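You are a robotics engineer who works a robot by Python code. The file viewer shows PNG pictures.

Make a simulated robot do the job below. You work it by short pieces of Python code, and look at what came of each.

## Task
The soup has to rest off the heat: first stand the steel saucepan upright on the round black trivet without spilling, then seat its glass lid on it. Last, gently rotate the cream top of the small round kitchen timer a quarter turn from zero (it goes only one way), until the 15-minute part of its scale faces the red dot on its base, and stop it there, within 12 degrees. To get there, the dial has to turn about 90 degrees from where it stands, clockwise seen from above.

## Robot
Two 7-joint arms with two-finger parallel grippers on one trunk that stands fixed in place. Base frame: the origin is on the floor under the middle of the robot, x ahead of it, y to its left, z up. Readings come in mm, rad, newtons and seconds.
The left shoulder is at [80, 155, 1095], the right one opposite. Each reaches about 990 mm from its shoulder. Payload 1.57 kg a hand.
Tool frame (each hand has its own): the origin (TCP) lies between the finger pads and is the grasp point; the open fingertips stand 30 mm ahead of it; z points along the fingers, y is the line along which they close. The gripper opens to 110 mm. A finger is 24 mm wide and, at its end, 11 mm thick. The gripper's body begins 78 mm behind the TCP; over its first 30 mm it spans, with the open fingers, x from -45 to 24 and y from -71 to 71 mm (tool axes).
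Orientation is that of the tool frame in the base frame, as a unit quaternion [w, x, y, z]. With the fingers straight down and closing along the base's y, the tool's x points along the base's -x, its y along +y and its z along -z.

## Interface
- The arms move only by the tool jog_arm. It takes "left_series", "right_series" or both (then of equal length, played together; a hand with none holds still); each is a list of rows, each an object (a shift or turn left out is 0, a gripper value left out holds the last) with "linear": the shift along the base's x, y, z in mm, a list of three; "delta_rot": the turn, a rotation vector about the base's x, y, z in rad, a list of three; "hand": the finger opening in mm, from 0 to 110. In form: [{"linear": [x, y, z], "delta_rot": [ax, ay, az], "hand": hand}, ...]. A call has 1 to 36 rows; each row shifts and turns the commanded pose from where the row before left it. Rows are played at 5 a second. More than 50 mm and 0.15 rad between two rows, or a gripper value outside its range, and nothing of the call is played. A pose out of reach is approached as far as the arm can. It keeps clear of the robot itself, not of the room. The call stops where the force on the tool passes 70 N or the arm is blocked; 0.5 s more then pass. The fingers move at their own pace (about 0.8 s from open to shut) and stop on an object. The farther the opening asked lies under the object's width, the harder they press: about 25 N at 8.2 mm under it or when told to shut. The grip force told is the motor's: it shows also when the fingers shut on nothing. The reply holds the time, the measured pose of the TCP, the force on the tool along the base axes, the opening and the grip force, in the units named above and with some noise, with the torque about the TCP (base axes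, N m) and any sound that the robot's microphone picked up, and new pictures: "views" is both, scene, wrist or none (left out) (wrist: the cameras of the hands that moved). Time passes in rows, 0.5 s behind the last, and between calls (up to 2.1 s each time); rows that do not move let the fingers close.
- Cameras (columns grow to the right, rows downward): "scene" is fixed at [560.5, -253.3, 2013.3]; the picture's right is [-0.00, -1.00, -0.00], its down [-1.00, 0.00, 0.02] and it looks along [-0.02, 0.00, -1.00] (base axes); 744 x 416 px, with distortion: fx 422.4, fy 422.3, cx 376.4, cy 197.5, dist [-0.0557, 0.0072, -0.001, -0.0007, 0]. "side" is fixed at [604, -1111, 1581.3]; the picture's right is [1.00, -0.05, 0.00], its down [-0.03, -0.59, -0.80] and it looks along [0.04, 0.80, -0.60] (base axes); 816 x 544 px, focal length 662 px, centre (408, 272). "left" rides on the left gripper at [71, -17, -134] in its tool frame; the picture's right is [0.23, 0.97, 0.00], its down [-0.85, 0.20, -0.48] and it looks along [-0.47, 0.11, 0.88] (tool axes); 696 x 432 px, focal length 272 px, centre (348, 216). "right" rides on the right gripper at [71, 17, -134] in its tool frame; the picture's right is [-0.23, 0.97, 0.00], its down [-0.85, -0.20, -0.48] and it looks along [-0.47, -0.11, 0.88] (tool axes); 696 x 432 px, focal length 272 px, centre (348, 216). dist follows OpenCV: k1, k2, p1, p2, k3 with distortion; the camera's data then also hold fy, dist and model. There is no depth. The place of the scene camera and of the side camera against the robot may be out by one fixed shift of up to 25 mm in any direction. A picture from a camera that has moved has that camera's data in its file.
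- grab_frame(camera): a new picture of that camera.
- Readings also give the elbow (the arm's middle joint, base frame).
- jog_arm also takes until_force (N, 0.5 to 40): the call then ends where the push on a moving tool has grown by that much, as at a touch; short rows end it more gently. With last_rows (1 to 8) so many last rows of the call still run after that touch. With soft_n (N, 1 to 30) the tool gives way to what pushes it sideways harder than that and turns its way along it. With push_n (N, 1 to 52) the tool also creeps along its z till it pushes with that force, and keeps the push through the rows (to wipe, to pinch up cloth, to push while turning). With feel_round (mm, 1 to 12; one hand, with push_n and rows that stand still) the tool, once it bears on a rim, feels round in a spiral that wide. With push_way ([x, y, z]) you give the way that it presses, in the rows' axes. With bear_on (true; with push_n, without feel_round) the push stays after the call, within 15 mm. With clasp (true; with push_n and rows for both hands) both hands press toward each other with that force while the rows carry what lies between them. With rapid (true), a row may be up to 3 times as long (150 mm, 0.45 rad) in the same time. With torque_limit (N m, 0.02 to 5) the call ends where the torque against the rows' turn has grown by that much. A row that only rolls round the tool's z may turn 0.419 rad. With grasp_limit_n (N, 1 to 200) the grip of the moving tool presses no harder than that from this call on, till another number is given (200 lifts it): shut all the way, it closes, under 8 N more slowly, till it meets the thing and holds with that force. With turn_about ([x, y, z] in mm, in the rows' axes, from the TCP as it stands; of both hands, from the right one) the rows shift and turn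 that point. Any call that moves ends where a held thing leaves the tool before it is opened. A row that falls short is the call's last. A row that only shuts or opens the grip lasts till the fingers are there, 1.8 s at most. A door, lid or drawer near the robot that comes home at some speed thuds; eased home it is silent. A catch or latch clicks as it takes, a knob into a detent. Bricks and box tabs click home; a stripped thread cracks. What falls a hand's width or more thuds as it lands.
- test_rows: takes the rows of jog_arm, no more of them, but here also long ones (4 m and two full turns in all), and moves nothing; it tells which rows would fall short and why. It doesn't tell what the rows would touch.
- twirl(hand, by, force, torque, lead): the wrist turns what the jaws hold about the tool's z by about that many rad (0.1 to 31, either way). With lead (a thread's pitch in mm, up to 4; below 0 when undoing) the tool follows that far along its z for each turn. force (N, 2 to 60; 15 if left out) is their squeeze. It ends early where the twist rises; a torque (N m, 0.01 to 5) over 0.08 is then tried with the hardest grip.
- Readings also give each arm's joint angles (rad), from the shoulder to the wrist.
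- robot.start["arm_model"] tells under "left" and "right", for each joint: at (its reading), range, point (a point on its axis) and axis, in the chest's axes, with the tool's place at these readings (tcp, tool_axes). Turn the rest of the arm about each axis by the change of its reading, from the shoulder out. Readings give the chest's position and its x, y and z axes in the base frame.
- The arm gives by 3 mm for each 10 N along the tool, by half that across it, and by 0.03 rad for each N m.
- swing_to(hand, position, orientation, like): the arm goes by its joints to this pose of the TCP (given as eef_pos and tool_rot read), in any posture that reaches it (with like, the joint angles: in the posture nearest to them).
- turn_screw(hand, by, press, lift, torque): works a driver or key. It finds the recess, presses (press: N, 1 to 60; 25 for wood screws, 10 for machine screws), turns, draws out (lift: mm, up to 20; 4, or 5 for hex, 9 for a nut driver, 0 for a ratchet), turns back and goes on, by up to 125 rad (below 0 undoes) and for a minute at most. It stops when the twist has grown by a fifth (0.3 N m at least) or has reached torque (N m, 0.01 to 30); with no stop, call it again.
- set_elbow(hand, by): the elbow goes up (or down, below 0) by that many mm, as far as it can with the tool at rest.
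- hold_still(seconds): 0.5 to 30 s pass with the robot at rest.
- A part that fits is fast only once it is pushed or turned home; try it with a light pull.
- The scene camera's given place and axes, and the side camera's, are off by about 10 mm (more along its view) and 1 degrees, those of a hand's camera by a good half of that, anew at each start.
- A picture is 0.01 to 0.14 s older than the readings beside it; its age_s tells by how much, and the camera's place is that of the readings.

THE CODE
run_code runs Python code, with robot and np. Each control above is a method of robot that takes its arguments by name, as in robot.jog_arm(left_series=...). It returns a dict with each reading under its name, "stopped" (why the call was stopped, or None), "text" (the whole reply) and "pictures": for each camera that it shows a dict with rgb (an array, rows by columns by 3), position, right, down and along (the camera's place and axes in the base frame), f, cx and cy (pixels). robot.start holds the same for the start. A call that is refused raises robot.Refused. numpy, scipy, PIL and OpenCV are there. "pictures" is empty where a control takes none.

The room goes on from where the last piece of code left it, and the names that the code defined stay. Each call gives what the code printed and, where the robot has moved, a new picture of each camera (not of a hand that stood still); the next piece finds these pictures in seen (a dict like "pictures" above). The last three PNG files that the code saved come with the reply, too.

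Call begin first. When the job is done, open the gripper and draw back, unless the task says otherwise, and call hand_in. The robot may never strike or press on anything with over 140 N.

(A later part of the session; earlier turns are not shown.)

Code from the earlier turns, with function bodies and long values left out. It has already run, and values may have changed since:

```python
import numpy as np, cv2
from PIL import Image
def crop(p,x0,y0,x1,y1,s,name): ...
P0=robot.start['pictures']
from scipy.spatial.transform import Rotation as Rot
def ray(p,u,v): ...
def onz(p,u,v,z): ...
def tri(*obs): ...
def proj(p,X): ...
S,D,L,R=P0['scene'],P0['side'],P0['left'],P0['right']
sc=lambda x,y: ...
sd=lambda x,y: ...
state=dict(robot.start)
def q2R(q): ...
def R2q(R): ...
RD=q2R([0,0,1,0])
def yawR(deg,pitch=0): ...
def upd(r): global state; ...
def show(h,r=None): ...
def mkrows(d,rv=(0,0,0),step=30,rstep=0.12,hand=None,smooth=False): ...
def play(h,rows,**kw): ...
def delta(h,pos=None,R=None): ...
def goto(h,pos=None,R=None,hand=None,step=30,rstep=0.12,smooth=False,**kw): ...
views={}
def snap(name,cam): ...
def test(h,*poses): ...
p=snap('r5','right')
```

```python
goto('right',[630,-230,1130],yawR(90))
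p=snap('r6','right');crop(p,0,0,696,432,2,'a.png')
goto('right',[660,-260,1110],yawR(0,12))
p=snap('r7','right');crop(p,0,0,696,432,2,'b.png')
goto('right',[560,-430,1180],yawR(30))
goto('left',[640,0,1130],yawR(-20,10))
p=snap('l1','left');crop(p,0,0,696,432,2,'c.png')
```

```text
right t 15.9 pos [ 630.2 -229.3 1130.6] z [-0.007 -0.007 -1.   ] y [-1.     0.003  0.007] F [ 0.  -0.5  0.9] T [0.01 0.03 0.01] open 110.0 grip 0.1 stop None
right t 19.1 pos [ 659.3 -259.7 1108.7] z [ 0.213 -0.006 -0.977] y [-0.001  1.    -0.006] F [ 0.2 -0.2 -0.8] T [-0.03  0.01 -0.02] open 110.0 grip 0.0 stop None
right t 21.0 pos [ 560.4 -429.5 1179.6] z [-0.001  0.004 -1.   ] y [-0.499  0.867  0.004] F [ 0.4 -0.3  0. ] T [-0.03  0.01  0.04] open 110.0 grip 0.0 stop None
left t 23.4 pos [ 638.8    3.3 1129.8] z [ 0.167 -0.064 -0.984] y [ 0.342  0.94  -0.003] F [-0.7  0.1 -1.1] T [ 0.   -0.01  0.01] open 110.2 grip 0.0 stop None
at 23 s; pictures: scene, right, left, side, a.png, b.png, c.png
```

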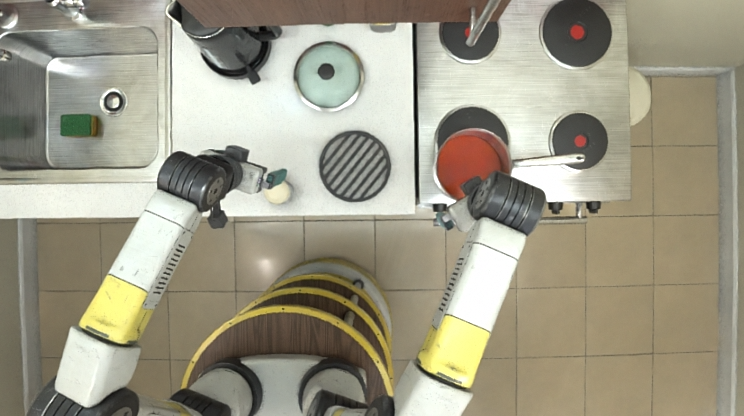

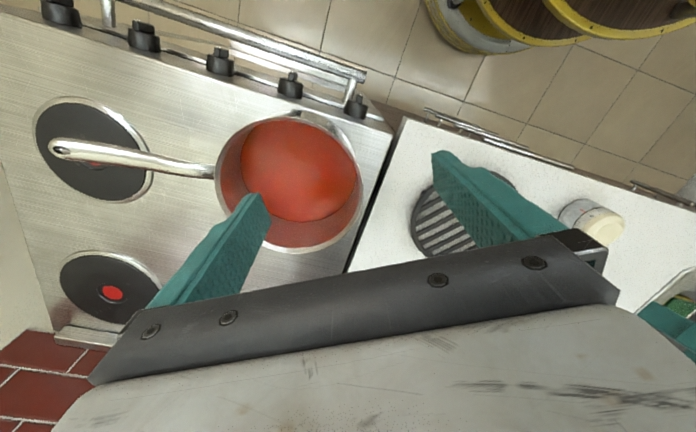

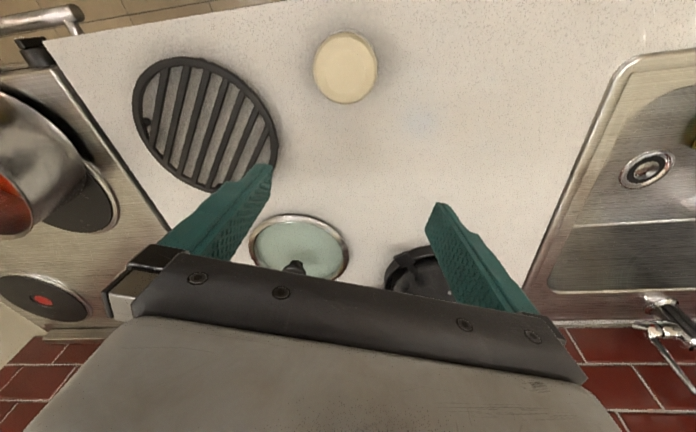

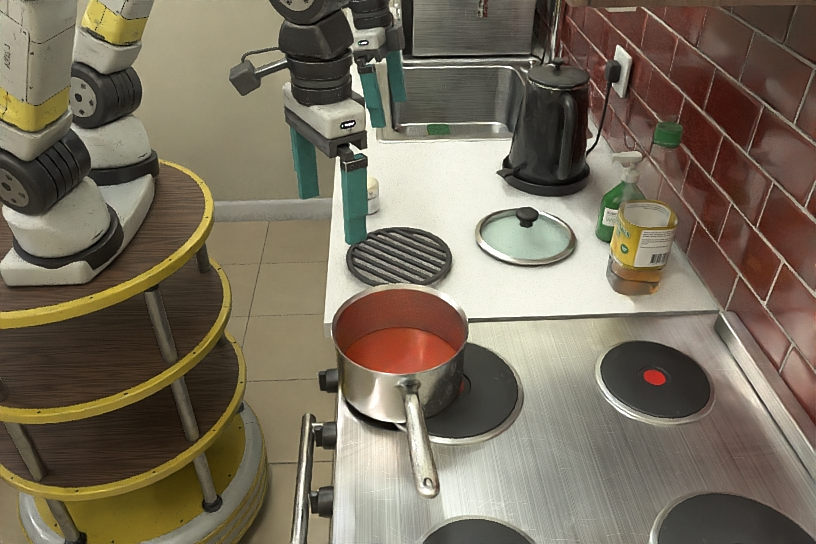

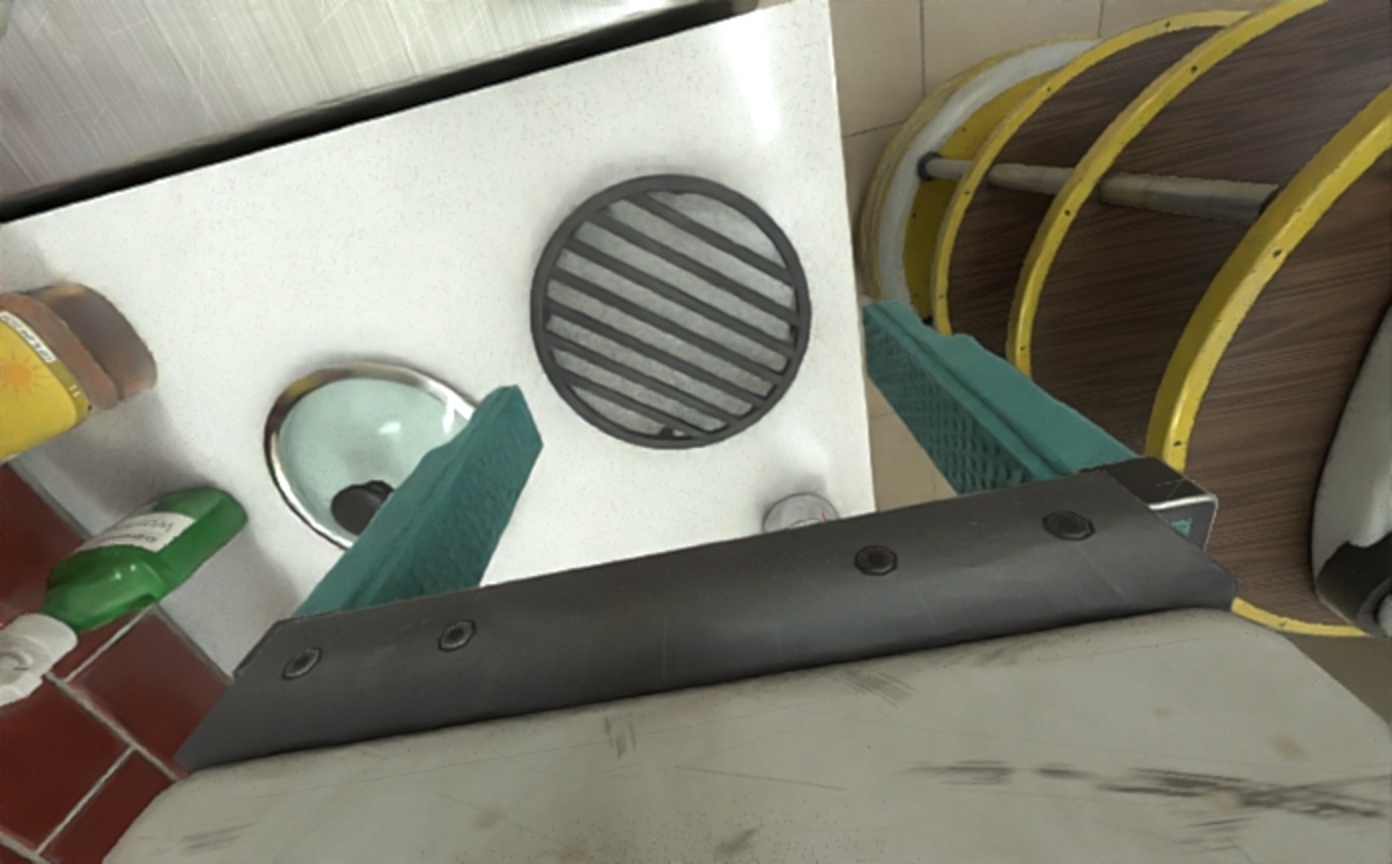

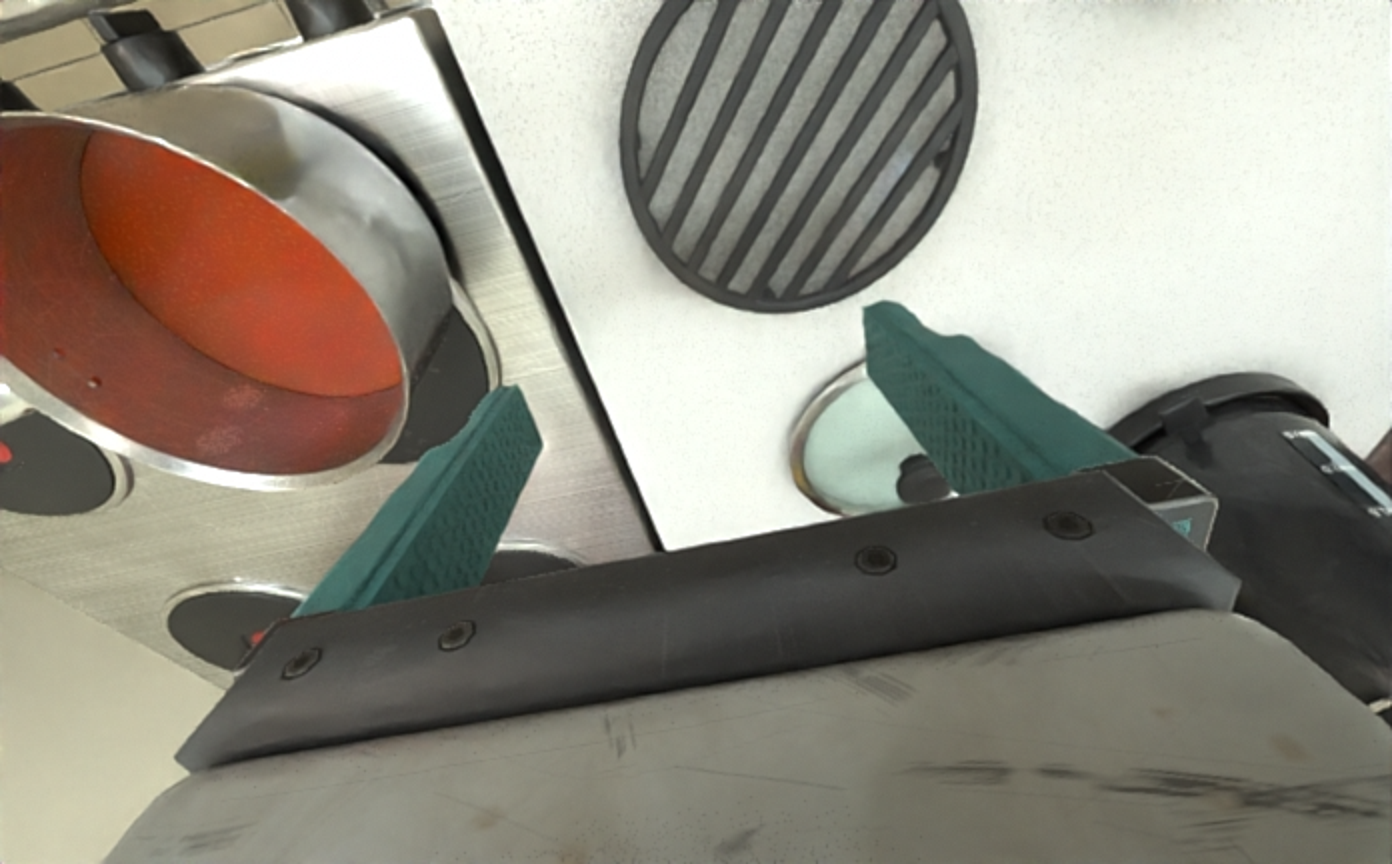

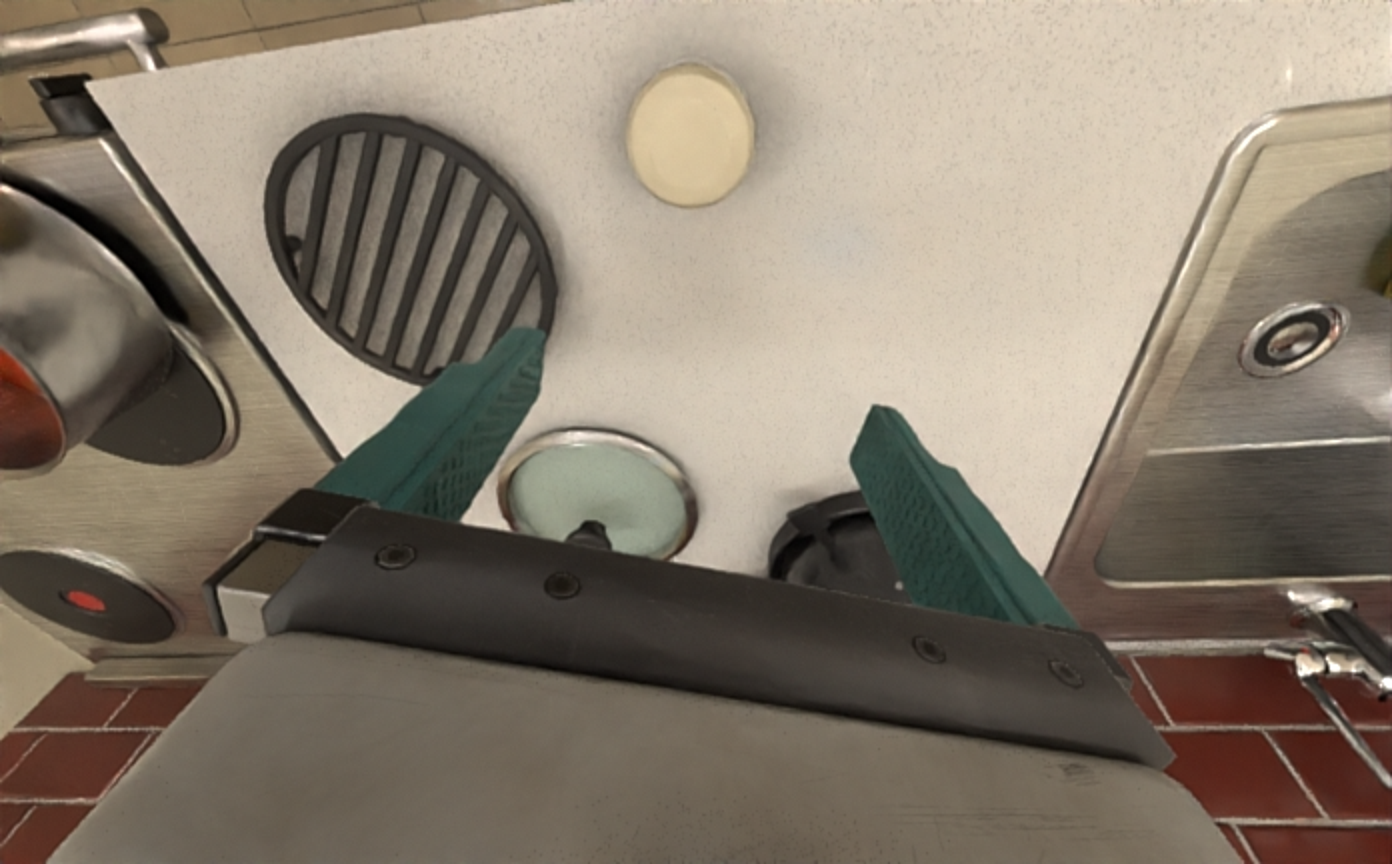

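```python
snap('r8','right')
views['S']=dict(S,cam='scene');views['D']=dict(D,cam='side')
from scipy.optimize import least_squares
H=lambda n,x,y:(n,x/2,y/2)
SC=lambda x,y:('S',240+x/3.5,20+y/3.5)
SD=lambda x,y:('D',310+x/3,150+y/3)
pts={
'dotBL':[('D',654.5,377.5),('l0',66,282.5),H('r3',828,452),H('r4',238,514),H('r5',79,213),H('l1',85,600)],
'dotBR':[SC(1181,43),H('r3',621,493),('r8',111.5,292.5)],
'dotFR':[SC(1191,424),H('r3',524,388)],
'cc':[SC(612,677),SD(42,518),H('r1',945,62),H('r2',955,95),H('r5',840,275),H('l1',87,83),('l0',98,73),('r0',374,167),('r8',405,117)],
'sfr':[H('r1',245,288),H('r2',216,230),H('r3',219,304),('S',630.5,199.5)],
'sfl':[H('r1',927,110),H('r2',936,141),H('r3',1104,78),H('r7',412,17),H('l1',104,138)],
'hole':[SC(1187,484),SD(352,996),H('r1',460,408),H('r2',436,380),('r8',62,149)],
'knob':[SC(301,179),SD(652,187),H('r1',1228,462),H('r3',1211,376)],
'timer':[SC(127,601),SD(158,95),('l0',304,169),('r0',590,170),H('l1',690,139)],
}
def HL(n,l): return [H(n,*a) for a in l]
circ={
'trivet':HL('r6',[(531,310),(670,174),(810,312),(672,449),(571,214),(770,214),(769,410),(573,410)])+HL('r7',[(620,150),(775,313),(977,90),(660,262),(905,250)])+HL('r1',[(1225,50),(1301,130),(1112,315),(1036,235)])+HL('r2',[(1195,118),(1277,200),(1102,361),(1023,280)])+HL('l1',[(264,205),(365,114),(556,290),(330,335),(480,160)])+HL('r5',[(602,490),(825,480),(715,396)])+[SC(278,511),SC(527,511),SC(402,386),SC(402,636),SD(108,322),SD(427,320),SD(268,231)]+HL('r3',[(1142,235),(1190,268)]),
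'rim':HL('r1',[(668,305),(815,144),(947,260),(790,426)])+HL('r2',[(664,305),(820,159),(942,275),(790,436)])+HL('r3',[(777,390),(1081,295),(990,256),(850,431)])+HL('r4',[(542,510),(873,495)])+HL('r5',[(384,30),(620,296),(815,60),(440,200),(760,225)])+HL('r7',[(30,112),(290,489),(411,390),(100,455),(250,183)])+[SC(952,511),SC(820,377),SC(820,645),SD(63,540),SD(476,525),SD(270,398)]+[('r8',214,180),('r8',295,253),('r8',363,190)],
'lid':[SC(189,197),SC(436,197),SC(312,73),SC(312,321),SD(496,255),SD(802,268),SD(650,346)]+HL('r6',[(264,440),(355,362),(300,520)])+HL('l1',[(497,485),(585,427),(698,505)])+HL('r1',[(1220,348),(1294,400),(1130,385)])+HL('r3',[(1085,370),(1305,290)])+HL('r7',[(789,450),(820,506)]),
}
cams=['scene','side','right','left']
def corr(p,c):
    # c: 3 rot (rad, camera axes), 3 shift (mm, camera axes)
    A=np.stack([p['right'],p['down'],p['along']],1)
    U,_,Vt=np.linalg.svd(A);A=U@Vt
    B=A@Rot.from_rotvec(c[:3]).as_matrix()
    q=dict(p);q['position']=np.array(p['position'])+A@c[3:];q['right'],q['down'],q['along']=B.T
    return q
def solve():
    pn=list(pts);cn=list(circ)
    x0=[np.zeros(24)]+[tri(*[(views[n],u,v) for n,u,v in pts[k]])[0] for k in pn]+[np.array(cinit[k],float) for k in cn]
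    x0=np.concatenate(x0)
    def f(x,verbose=False):
        C={c:x[6*i:6*i+6] for i,c in enumerate(cams)}
        V={n:corr(p,C[p['cam']]) for n,p in views.items()}
        r=[];i=24
        for k in pn:
            X=x[i:i+3];i+=3;e=[proj(V[n],X)[0]-[u,v] for n,u,v in pts[k]];r+=list(np.ravel(e))
            if verbose:print(k,X.round(1),np.linalg.norm(e,axis=1).round(1))
        for k in cn:
            c=x[i:i+4];i+=4;t=np.linspace(0,2*np.pi,181)
            Q=np.stack([c[0]+c[3]*np.cos(t),c[1]+c[3]*np.sin(t),c[2]+0*t],1);e=[];cache={}
            for n,u,v in circ[k]:
                if n not in cache:cache[n]=proj(V[n],Q)
                q=cache[n];m=(q[1:]+q[:-1])/2;j=np.argmin(((m-[u,v])**2).sum(1));d=q[j+1]-q[j];d/=np.linalg.norm(d)
                e.append(d[0]*(v-q[j][1])-d[1]*(u-q[j][0]))
            r+=e
            if verbose:print(k,c.round(1),'rms',np.std(e).round(2),'max',np.abs(e).max().round(1))
        for c in cams:
            s=(0.015,14) if c in('scene','side') else (0.008,4)
            r+=list(C[c][:3]/s[0])+list(C[c][3:]/s[1])
            if verbose:print(c,np.degrees(C[c][:3]).round(2),C[c][3:].round(1))
        return np.array(r)
    sc_=np.ones(len(x0));
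    for i in range(4):sc_[6*i:6*i+3]=0.003
    s=least_squares(f,x0,loss='soft_l1',x_scale=sc_,max_nfev=25);f(s.x,True)
    return {c:s.x[6*i:6*i+6] for i,c in enumerate(cams)}
cinit={'trivet':[632,-195,930,90],'rim':[625,-482,1025,88],'lid':[862,-131,925,90]}
CAL=solve()
def V(n): return corr(views[n],CAL[views[n]['cam']])
```

```text
dotBL [ 988.2 -495.3  920.1] [  0.5   2.1   0.6   1.4   1.  105.8]
dotBR [ 988.5 -772.4  919.7] [0.5 1.1 1. ]
dotFR [ 707.9 -769.8  917.1] [0.8 0.5]
cc [ 528.5 -345.9  906.5] [0.3 0.8 1.9 0.3 0.7 1.2 1.8 4.4 2.6]
sfr [ 555.2 -905.6  907.2] [0.7 1.8 0.7 0.7]
sfl [ 556.4 -357.2  908.8] [0.2 0.7 0.5 0.9 0.4]
hole [ 655.  -720.4 1019.5] [0.3 0.4 1.7 1.1 0.5]
knob [ 881.6 -129.7  963.3] [0.6 0.8 0.5 0.3]
timer [588.1  -3.  963.1] [0.2 1.  1.2 0.6 0.2]
trivet [ 651.4 -193.9  924.    90.4] rms 0.68 max 2.0
rim [ 640.4 -475.8 1012.3   89.2] rms 1.04 max 5.0
lid [ 884.1 -129.   916.    91.7] rms 0.49 max 1.2
scene [ 1.07 -0.9   0.77] [10.5 -6.7 21.2]
side [ 0.07  0.4  -0.33] [ 5.9 10.8 -3.2]
right [-0.22  0.67  0.34] [-1.3  3.2 -0.5]
left [ 0.11 -0.2   0.02] [ -1.7   0.7 -11. ]
at 23 s; pictures: none, as the robot has not moved
```

```python
pts['dotBR'].append(pts['dotBL'].pop())
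CAL=solve()
for n in('r6','l1'):
    p=views[n]
    for yy in(-55,55):
        X=[p['tcp']+p['R'].apply([xx,yy,30]) for xx in(12,-12)]
        print(n,yy,(proj(p,X)*2).round(0).tolist(),(proj(V(n),X)*2).round(0).tolist())
# handle profile
for n in ('r3','r4','r8','r2'):
    print(n,views[n]['position'])
crop(views['r3'],250,150,420,260,8,'a.png')
crop(views['r8'],30,110,250,210,6,'b.png')
```

```text
dotBL [ 989.7 -494.9  918.7] [0.2 0.4 0.5 1.6 1.2]
dotBR [ 990.8 -773.3  917.7] [0.4 0.9 1.3 0.2]
dotFR [ 708.5 -770.1  916.8] [0.8 0.5]
cc [ 528.5 -345.9  906.6] [0.3 0.7 2.  0.3 0.7 1.2 1.5 4.4 2.6]
sfr [ 555.4 -905.8  907. ] [0.6 1.9 0.7 0.8]
sfl [ 556.4 -357.2  908.9] [0.2 0.6 0.5 1.  0.5]
hole [ 655.4 -720.8 1019.1] [0.3 0.4 1.6 1.2 0.6]
knob [ 881.9 -129.4  963.3] [0.6 0.7 0.5 0.3]
timer [588.2  -2.9 963.3] [0.2 0.8 1.3 0.6 0.3]
trivet [ 651.4 -193.9  924.3   90.4] rms 0.69 max 2.1
rim [ 640.5 -475.8 1012.4   89.2] rms 1.03 max 4.9
lid [ 884.1 -129.2  916.4   91.6] rms 0.48 max 1.1
scene [ 1.13 -0.85  0.75] [ 9.7 -5.8 21.1]
side [ 0.07  0.35 -0.29] [ 6.9 10.8 -5. ]
right [-0.2   0.68  0.35] [-1.5  3.4 -0.5]
left [-0.1  -0.24  0.08] [ -1.5  -0.  -11.7]
r6 -55 [[525.0, 388.0], [551.0, 450.0]] [[523.0, 377.0], [549.0, 439.0]]
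r6 55 [[866.0, 314.0], [871.0, 384.0]] [[862.0, 300.0], [868.0, 371.0]]
l1 -55 [[528.0, 320.0], [522.0, 389.0]] [[546.0, 327.0], [540.0, 391.0]]
l1 55 [[865.0, 394.0], [840.0, 455.0]] [[862.0, 396.0], [838.0, 453.0]]
r3 [ 332.5 -581.8 1179.2]
r4 [ 604.4 -661.2 1244. ]
r8 [ 489.8 -451.4 1313.4]
r2 [ 529.1 -535.5 1352.7]
at 23 s; pictures: a.png, b.png
```

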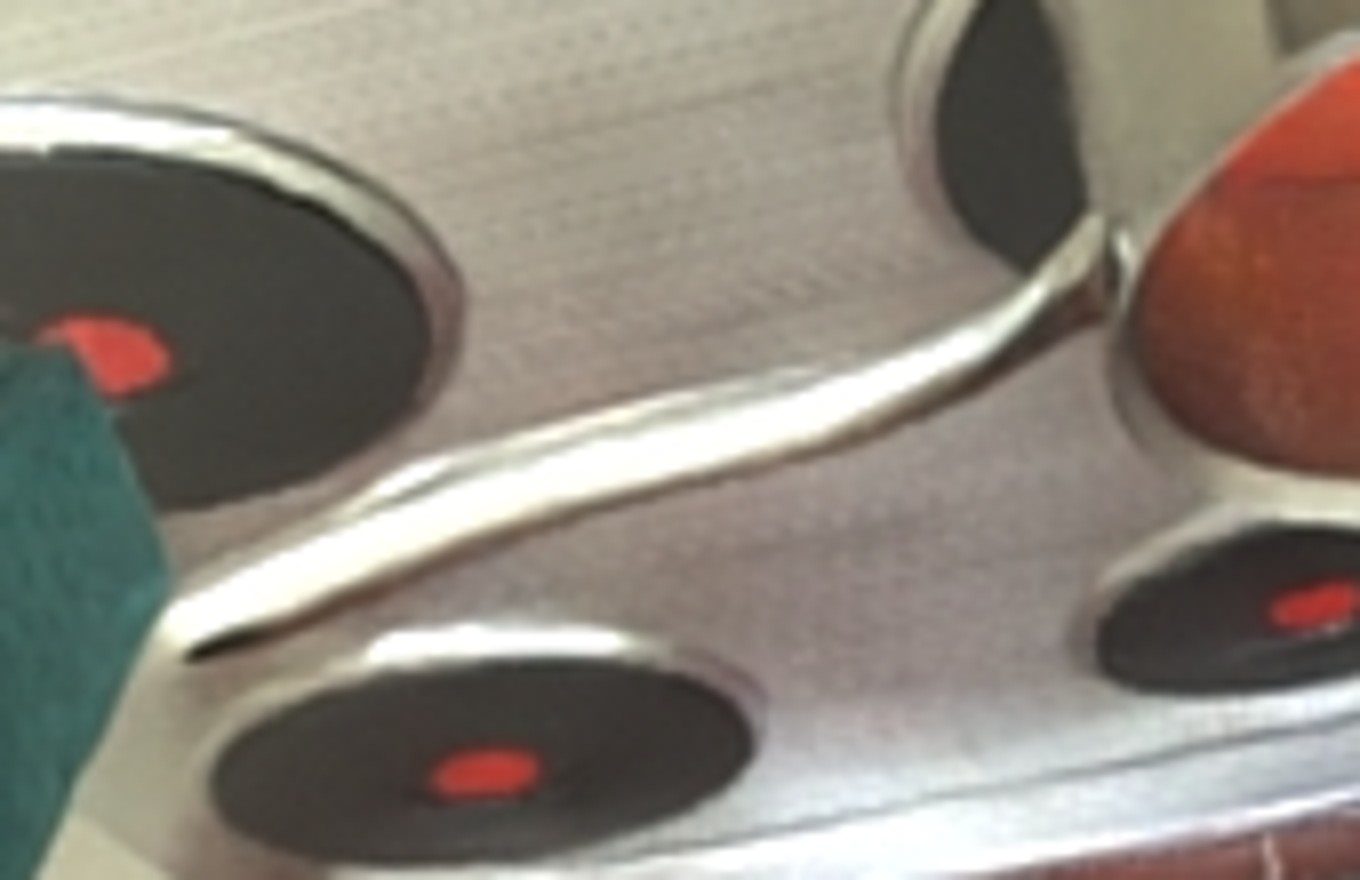

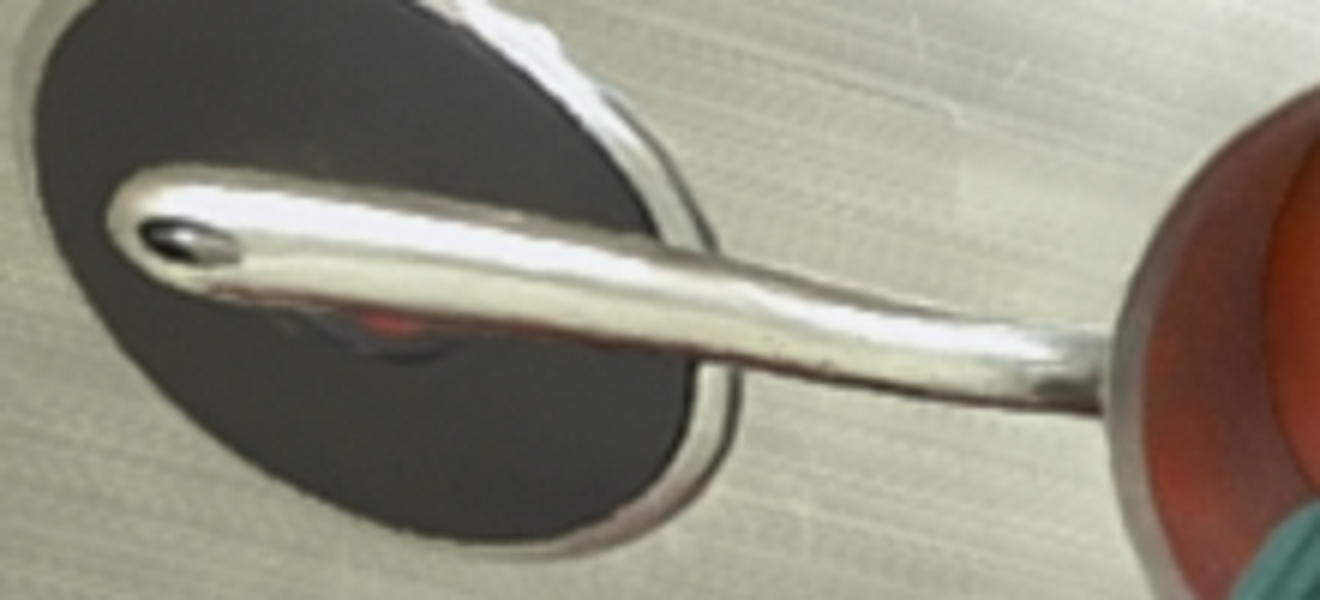

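```python
PC=np.array([640.5,-475.8,1012.4]);hd=np.array([14.9,-245,0]);hd/=np.linalg.norm(hd);hn=np.array([-hd[1],hd[0],0])
def onplane(p,u,v,P,n):
    o,d=ray(p,u,v);return o+d*((P-o)@n)/(d@n)
for x,y in[(1100,265),(1000,335),(900,383),(800,412),(700,435),(600,460),(500,488),(400,520),(300,570),(200,628)]:
    X=onplane(V('r3'),250+x/8,150+y/8,PC,hn);print(X.round(1),round((X-PC)@hd,1))
print()
for (a,b),z in[(((627,345),(660,335)),1000),(((598,283),(637,270)),1010),(((560,195),(609,182)),1016),(((520,100),(582,88)),1019),(((480,15),(556,8)),1020)]:
    A=onz(V('r4'),a[0]/2,a[1]/2,z);B=onz(V('r4'),b[0]/2,b[1]/2,z);print(A.round(1),B.round(1),((A-PC)@hn).round(1),((B-PC)@hn).round(1))
# soup level
for z in(935,945,955,965):
    print(z,[round(float(np.linalg.norm((onz(V(n),u,v,z)-PC)[:2])),1) for n,u,v in [H('r5',468,60),H('r5',630,256),H('r5',775,110),H('r7',80,180),H('r7',330,396),H('r7',180,340),H('r2',893,262),H('r2',785,385),SD(270,532)]])
# cabinet
print(tri((V('S'),470,45),(V('D'),700,0)))
crop(views['D'],480,0,816,200,4,'a.png')
```

```text
[ 645.7 -560.6  988.9] 84.9
[ 646.8 -579.2  997.3] 103.6
[ 647.9 -597.  1001.6] 121.4
[ 648.9 -614.4 1002.4] 138.9
[ 650.  -631.9 1002. ] 156.4
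[ 651.1 -649.7 1002. ] 174.2
[ 652.2 -667.8 1002.6] 192.4
[ 653.3 -686.3 1003.9] 210.9
[ 654.4 -705.1 1008.8] 229.7
[ 655.6 -724.  1015.2] 248.7

[ 656.1 -578.9 1000. ] [ 639.6 -580.1 1000. ] 9.3 -7.3
[ 658.2 -612.  1010. ] [ 640.3 -613.4 1010. ] 9.4 -8.5
[ 660.6 -649.  1016. ] [ 640.7 -649.  1016. ] 9.6 -10.3
[ 663.  -681.8 1019. ] [ 640.4 -680.3 1019. ] 10.0 -12.5
[ 666.5 -707.4 1020. ] [ 641.3 -703.5 1020. ] 11.9 -13.0
935 [82.9, 83.4, 84.0, 84.4, 84.6, 86.4, 83.2, 83.6, 83.0]
945 [79.4, 81.5, 82.7, 78.4, 76.9, 75.1, 80.1, 79.1, 71.6]
955 [75.9, 79.7, 81.3, 73.2, 69.8, 63.8, 77.0, 74.6, 60.2]
965 [72.4, 77.8, 80.0, 69.1, 63.7, 52.5, 74.1, 70.1, 48.8]
(array([ 870.2, -426.6, 1374.5]), [78.2, 78.2])
at 23 s; pictures: a.png
```

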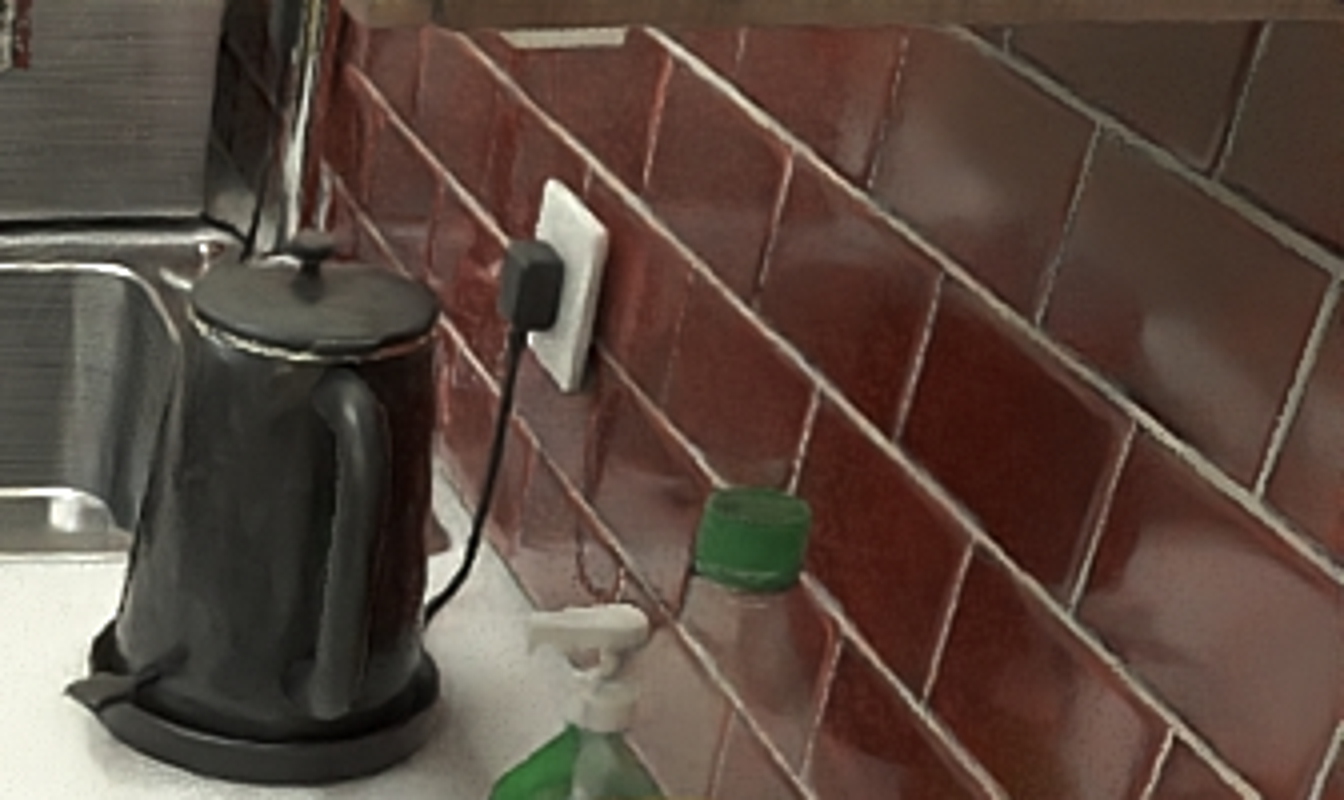

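```python
print('cab',tri((V('S'),494,22),(V('D'),565,5)))
G=PC+hd*109;G[2]=988;print(G)
for pt in(0,5,10):
    Rg=yawR(93.5,pt)
    test('right',([600,-520,1110],yawR(93.5)),(G+[0,0,75],Rg),(G,Rg),(G+[0,0,50],Rg),(G+[11,282,50],Rg),(G+[11,282,10],Rg))
```

```text
cab (array([ 813.8, -424.9, 1394.9]), [3.2, 3.2])
[ 647.11675444 -584.59898235  988.        ]
every row is in reach
right hand would fall short: row 2 (row 2: the arm is stretched; short by 10.0 mm and 0.017 rad; another posture of the arm reaches the last pose)
right hand would fall short: row 2, 3, 4 (row 2: the arm is stretched; short by 23.0 mm and 0.052 rad; another posture of the arm reaches the last pose)
at 23 s; pictures: scene, side
```

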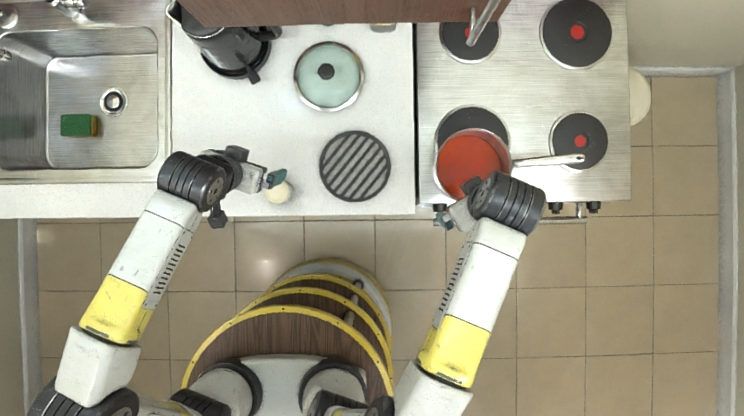

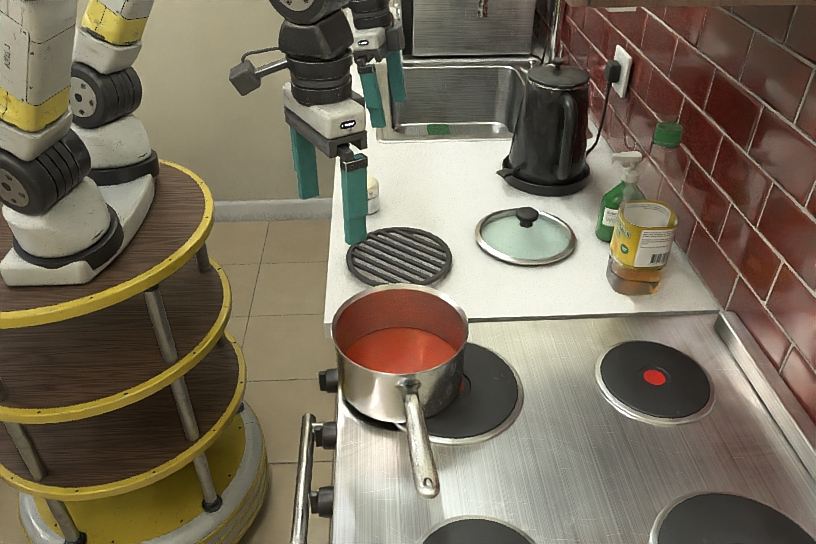

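```python
goto('left',[520,130,1180],yawR(0))
goto('right',[600,-520,1110],yawR(93.5),hand=55)
goto('right',G+[0,0,70],yawR(93.5),step=20)
print(state['text'])
p=snap('r9','right')
def overlay(n,name,Xs,box=None,s=2):
    p=V(n);im=cv2.resize(np.ascontiguousarray(p['rgb']),None,fx=s,fy=s,interpolation=cv2.INTER_CUBIC)
    for X in Xs:
        for u,v in proj(p,X): cv2.circle(im,(int(u*s),int(v*s)),1,(255,0,255),-1)
    if box: im=im[box[1]*s:box[3]*s,box[0]*s:box[2]*s]
    Image.fromarray(im).save(name)
def circle(c,r,n=60):
    t=np.linspace(0,2*np.pi,n,endpoint=False);return np.stack([c[0]+r*np.cos(t),c[1]+r*np.sin(t),c[2]+0*t],1)
hl=np.array([[*(PC+hd*s)[:2],z] for s,z in[(97,995),(109,999),(121,1002),(140,1002),(160,1002),(180,1002)]])
overlay('r9','a.png',[circle(PC,89),hl])
```

```text
left t 25.3 pos [ 519.2  129.8 1177.9] z [-0.002 -0.002 -1.   ] y [ 0.004  1.    -0.002] F [-0.1  0.9  0.8] T [ 0.    0.   -0.01] open 110.2 grip 0.0 stop None
right t 27.9 pos [ 598.5 -520.2 1111.1] z [-0.003 -0.006 -1.   ] y [-0.998 -0.057  0.003] F [-0.5  0.2 -0.1] T [ 0.01 -0.02 -0.03] open 54.8 grip 0.1 stop None
right t 30.0 pos [ 647.7 -583.5 1058.4] z [ 0.001  0.007 -1.   ] y [-0.998 -0.066 -0.002] F [-0.4 -0.5  0.2] T [-0.03 -0.01 -0.01] open 54.8 grip 0.1 stop None
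time: 30.0
left_eef_pos: [519.9, 128.7, 1179.4]
left_tool_rot: [-0.003, -0.001, 1.0, -0.001]
left_ft_force: [-0.1, 0.8, 0.2]
left_ft_torque: [0.0, 0.02, 0.01]
left_opening: 110.2
left_finger_force: 0.1
left_joint angles: [-0.209, 0.155, -0.04, 1.702, -0.154, 1.316, 0.211]
left_elbow: [175.3, 197.3, 1473.7]
right_eef_pos: [647.7, -583.5, 1058.4]
right_tool_rot: [-0.003, 0.73, -0.683, -0.002]
right_ft_force: [-0.4, -0.5, 0.2]
right_ft_torque: [-0.03, -0.01, -0.01]
right_opening: 54.8
right_finger_force: 0.1
right_joint angles: [0.641, 0.979, 0.143, 0.454, -0.246, 1.621, -2.227]
right_elbow: [360.6, -385.6, 1247.7]
right joints allow a turn about the tool's z of: [5.411, -0.873]
chest position: [83.2, 0.1, 1094.1]
chest axes: [[1.0, 0.0, -0.0032], [0.0, 1.0, 0.001], [0.0032, -0.001, 1.0]]
at 30 s; pictures: scene, right, left, side, a.png
```

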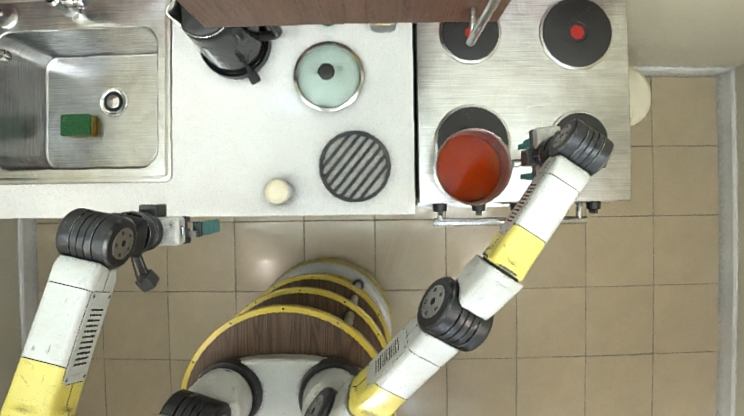

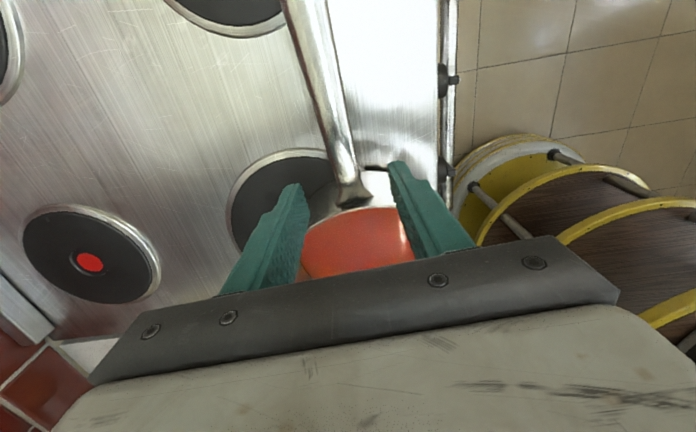

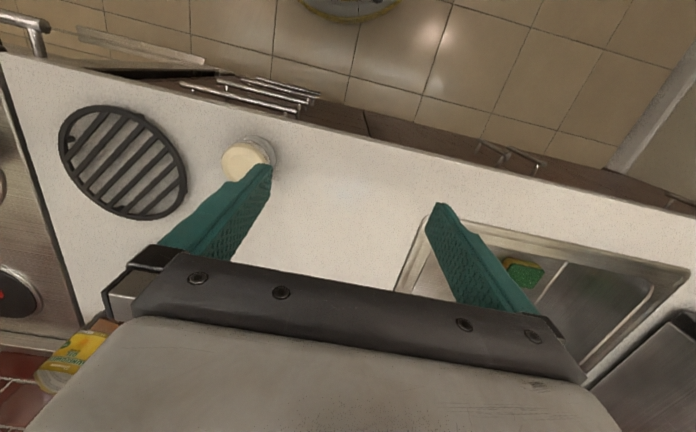

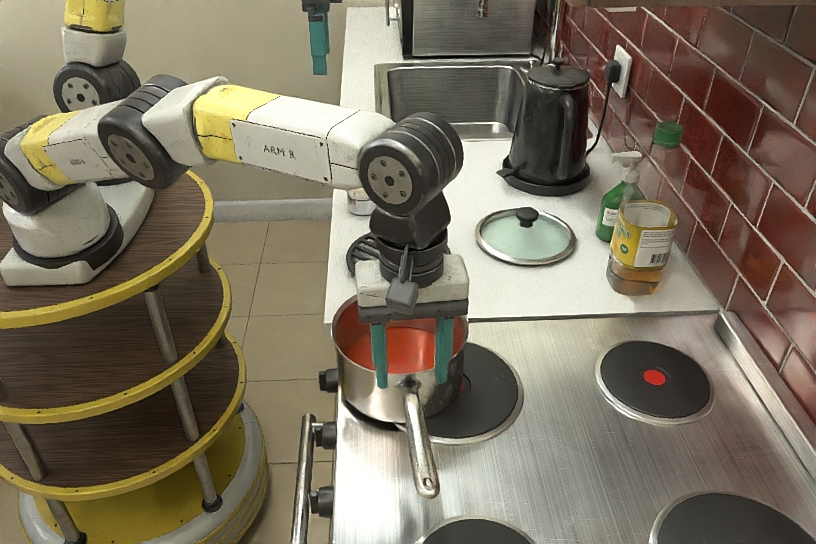

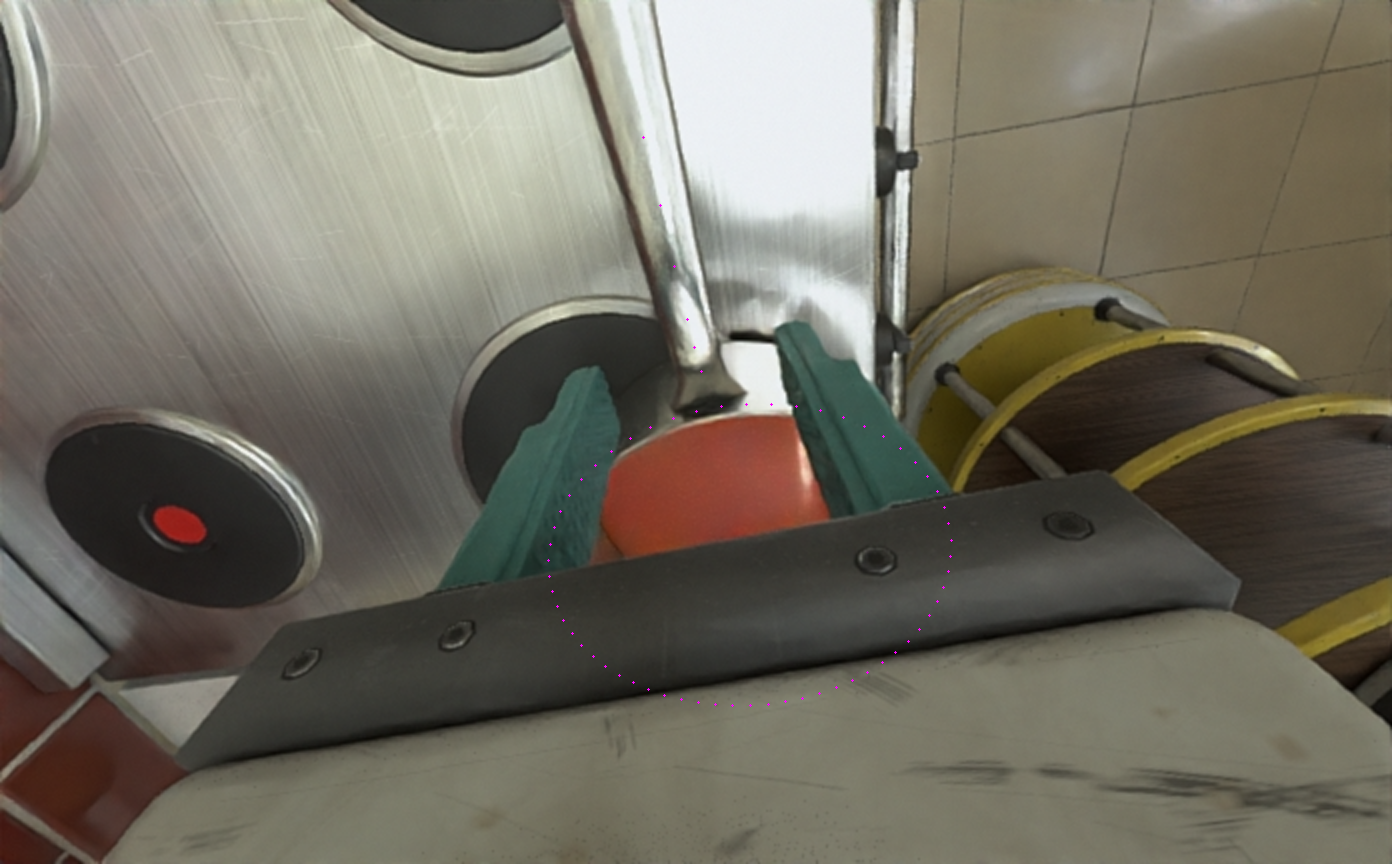

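```python
def hold(h,s=1.0):
    r=upd(robot.hold_still(seconds=s));show(h);return r
hold('right')
r=goto('right',G,yawR(93.5),step=10,until_force=5)
hold('right',0.6)
if not r['stopped']:
    play('right',[{'hand':32}]);show('right')
    p=snap('r10','right');crop(p,200,80,500,320,4,'a.png')
```

```text
right t 31.0 pos [ 647.8 -583.7 1058.3] z [ 0.001  0.007 -1.   ] y [-0.998 -0.065 -0.002] F [ 0.6 -0.3 -0.9] T [ 0.   -0.04 -0.01] open 54.8 grip 0.1 stop None
right t 34.8 pos [ 647.5 -585.6  989.5] z [ 0.001 -0.001 -1.   ] y [-0.998 -0.058 -0.001] F [-0.2  0.2 -0.7] T [ 0.01  0.   -0.01] open 54.8 grip 0.1 stop None
right t 35.4 pos [ 647.3 -585.4  989.1] z [ 0.001 -0.001 -1.   ] y [-0.998 -0.058 -0.001] F [-0.2  0.1 -0.9] T [0.01 0.01 0.02] open 54.8 grip 0.0 stop None
right t 36.2 pos [ 646.4 -586.9  989.5] z [ 0. -0. -1.] y [-0.998 -0.058  0.   ] F [ 0.3 -0.4 -0.2] T [0.02 0.   0.01] open 32.2 grip 0.0 stop None
at 36 s; pictures: scene, right, side, a.png
```

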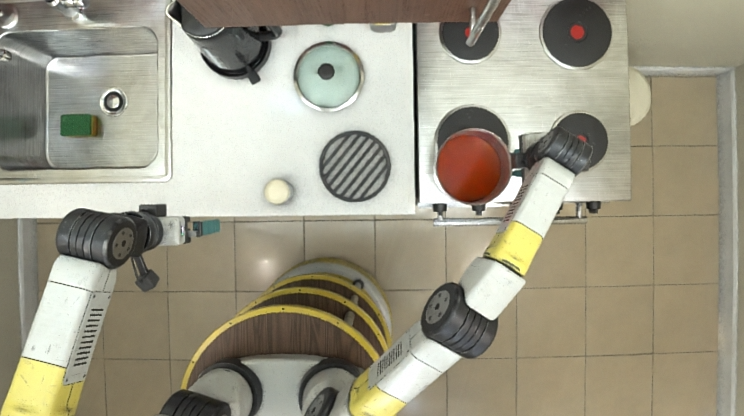

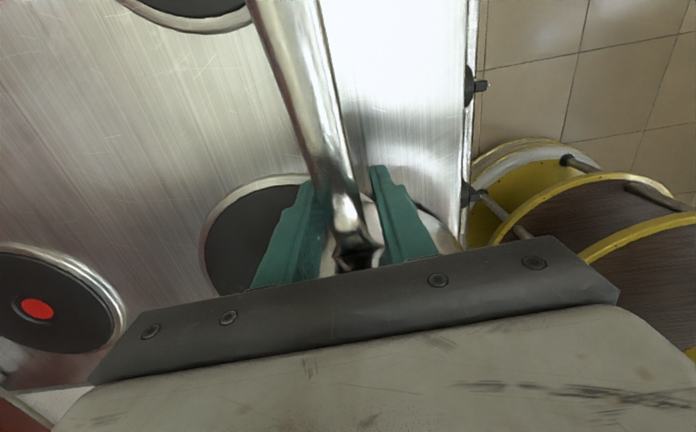

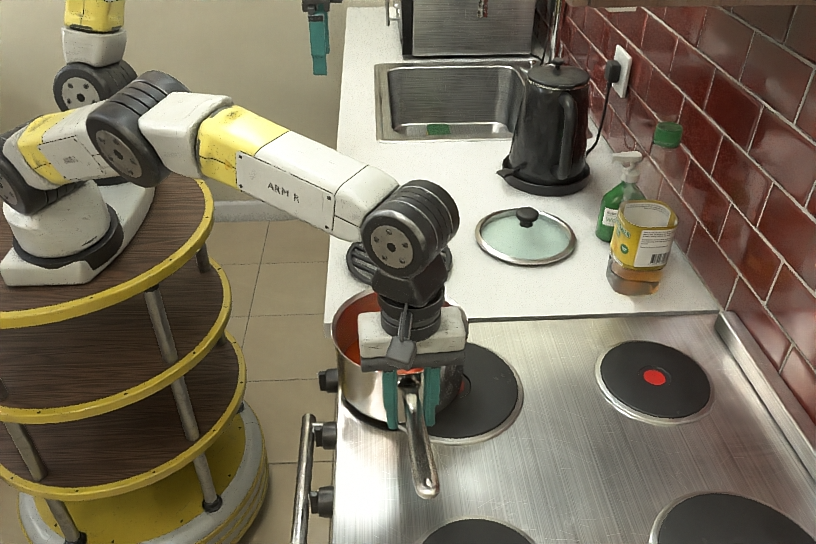

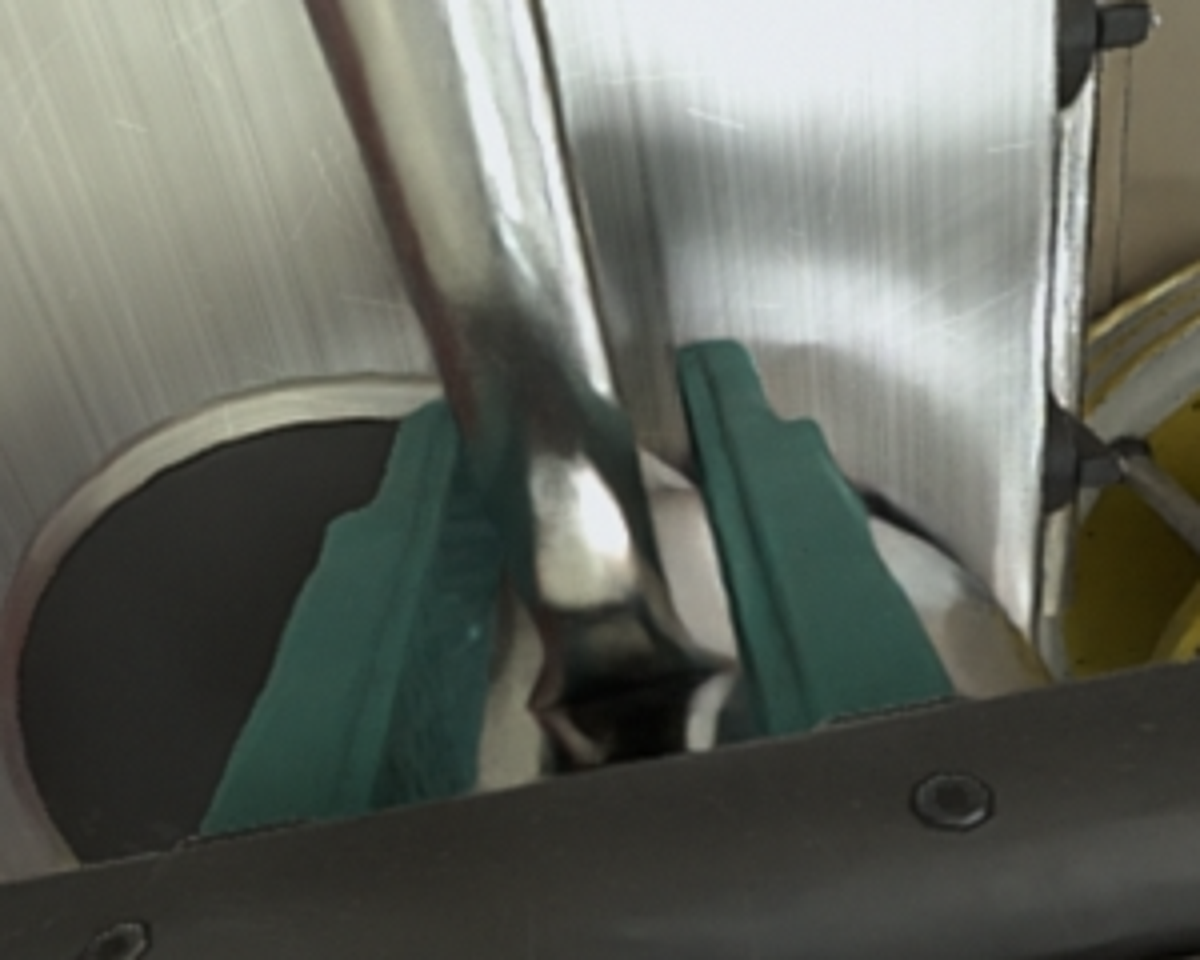

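```python
G2=PC+hd*107;G2[2]=985
goto('right',G2,yawR(93.5,2),step=3,until_force=4)
play('right',[{'hand':0},{},{}]);show('right')
hold('right',0.6)
Gp=np.array(state['right_eef_pos']);GR=q2R(state['right_tool_rot'])
for i in range(4):
    play('right',mkrows([0,0,3],step=1.5)+[{},{},{}]);show('right')
p=snap('r11','right');crop(p,200,80,500,320,4,'a.png')
crop(snap('D2','side'),290,260,530,520,4,'b.png')
```

```text
right t 37.4 pos [ 648.5 -581.7  983.3] z [-0.003  0.035 -0.999] y [-0.998 -0.064  0.   ] F [0.2 0.5 0.4] T [ 0.    0.01 -0.01] open 32.2 grip 0.1 stop None
right t 38.6 pos [ 648.7 -582.5  983.4] z [-0.004  0.037 -0.999] y [-0.998 -0.065  0.002] F [ 0.8 -0.6  0.1] T [-0.02 -0.04  0.03] open 20.6 grip 25.5 stop None
right t 39.2 pos [ 648.7 -582.5  983.4] z [-0.004  0.037 -0.999] y [-0.998 -0.065  0.002] F [0.2 0.  0.8] T [ 0.06 -0.04 -0.05] open 20.6 grip 25.0 stop None
right t 40.3 pos [ 646.7 -581.2  984.9] z [-0.001  0.037 -0.999] y [-0.998 -0.066 -0.001] F [-0.9 -1.  -3.4] T [-0.05 -0.09  0.01] open 20.6 grip 24.3 stop None
right t 41.4 pos [ 650.  -582.7  987.3] z [-0.001  0.034 -0.999] y [-0.998 -0.069 -0.001] F [-1.4  0.8 -4.2] T [-0.07 -0.11  0.1 ] open 20.6 grip 25.0 stop None
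right t 42.5 pos [ 648.2 -581.3  991.3] z [ 0.002  0.034 -0.999] y [-0.998 -0.066 -0.004] F [-0.5 -0.2 -4. ] T [-0.04 -0.15  0.05] open 20.6 grip 24.8 stop None
right t 43.6 pos [ 648.5 -582.7  994.3] z [-0.001  0.034 -0.999] y [-0.998 -0.066 -0.001] F [ 0.5 -1.2 -4.3] T [-0.07 -0.12  0.07] open 20.6 grip 25.9 stop None
at 44 s; pictures: scene, right, side, a.png, b.png
```

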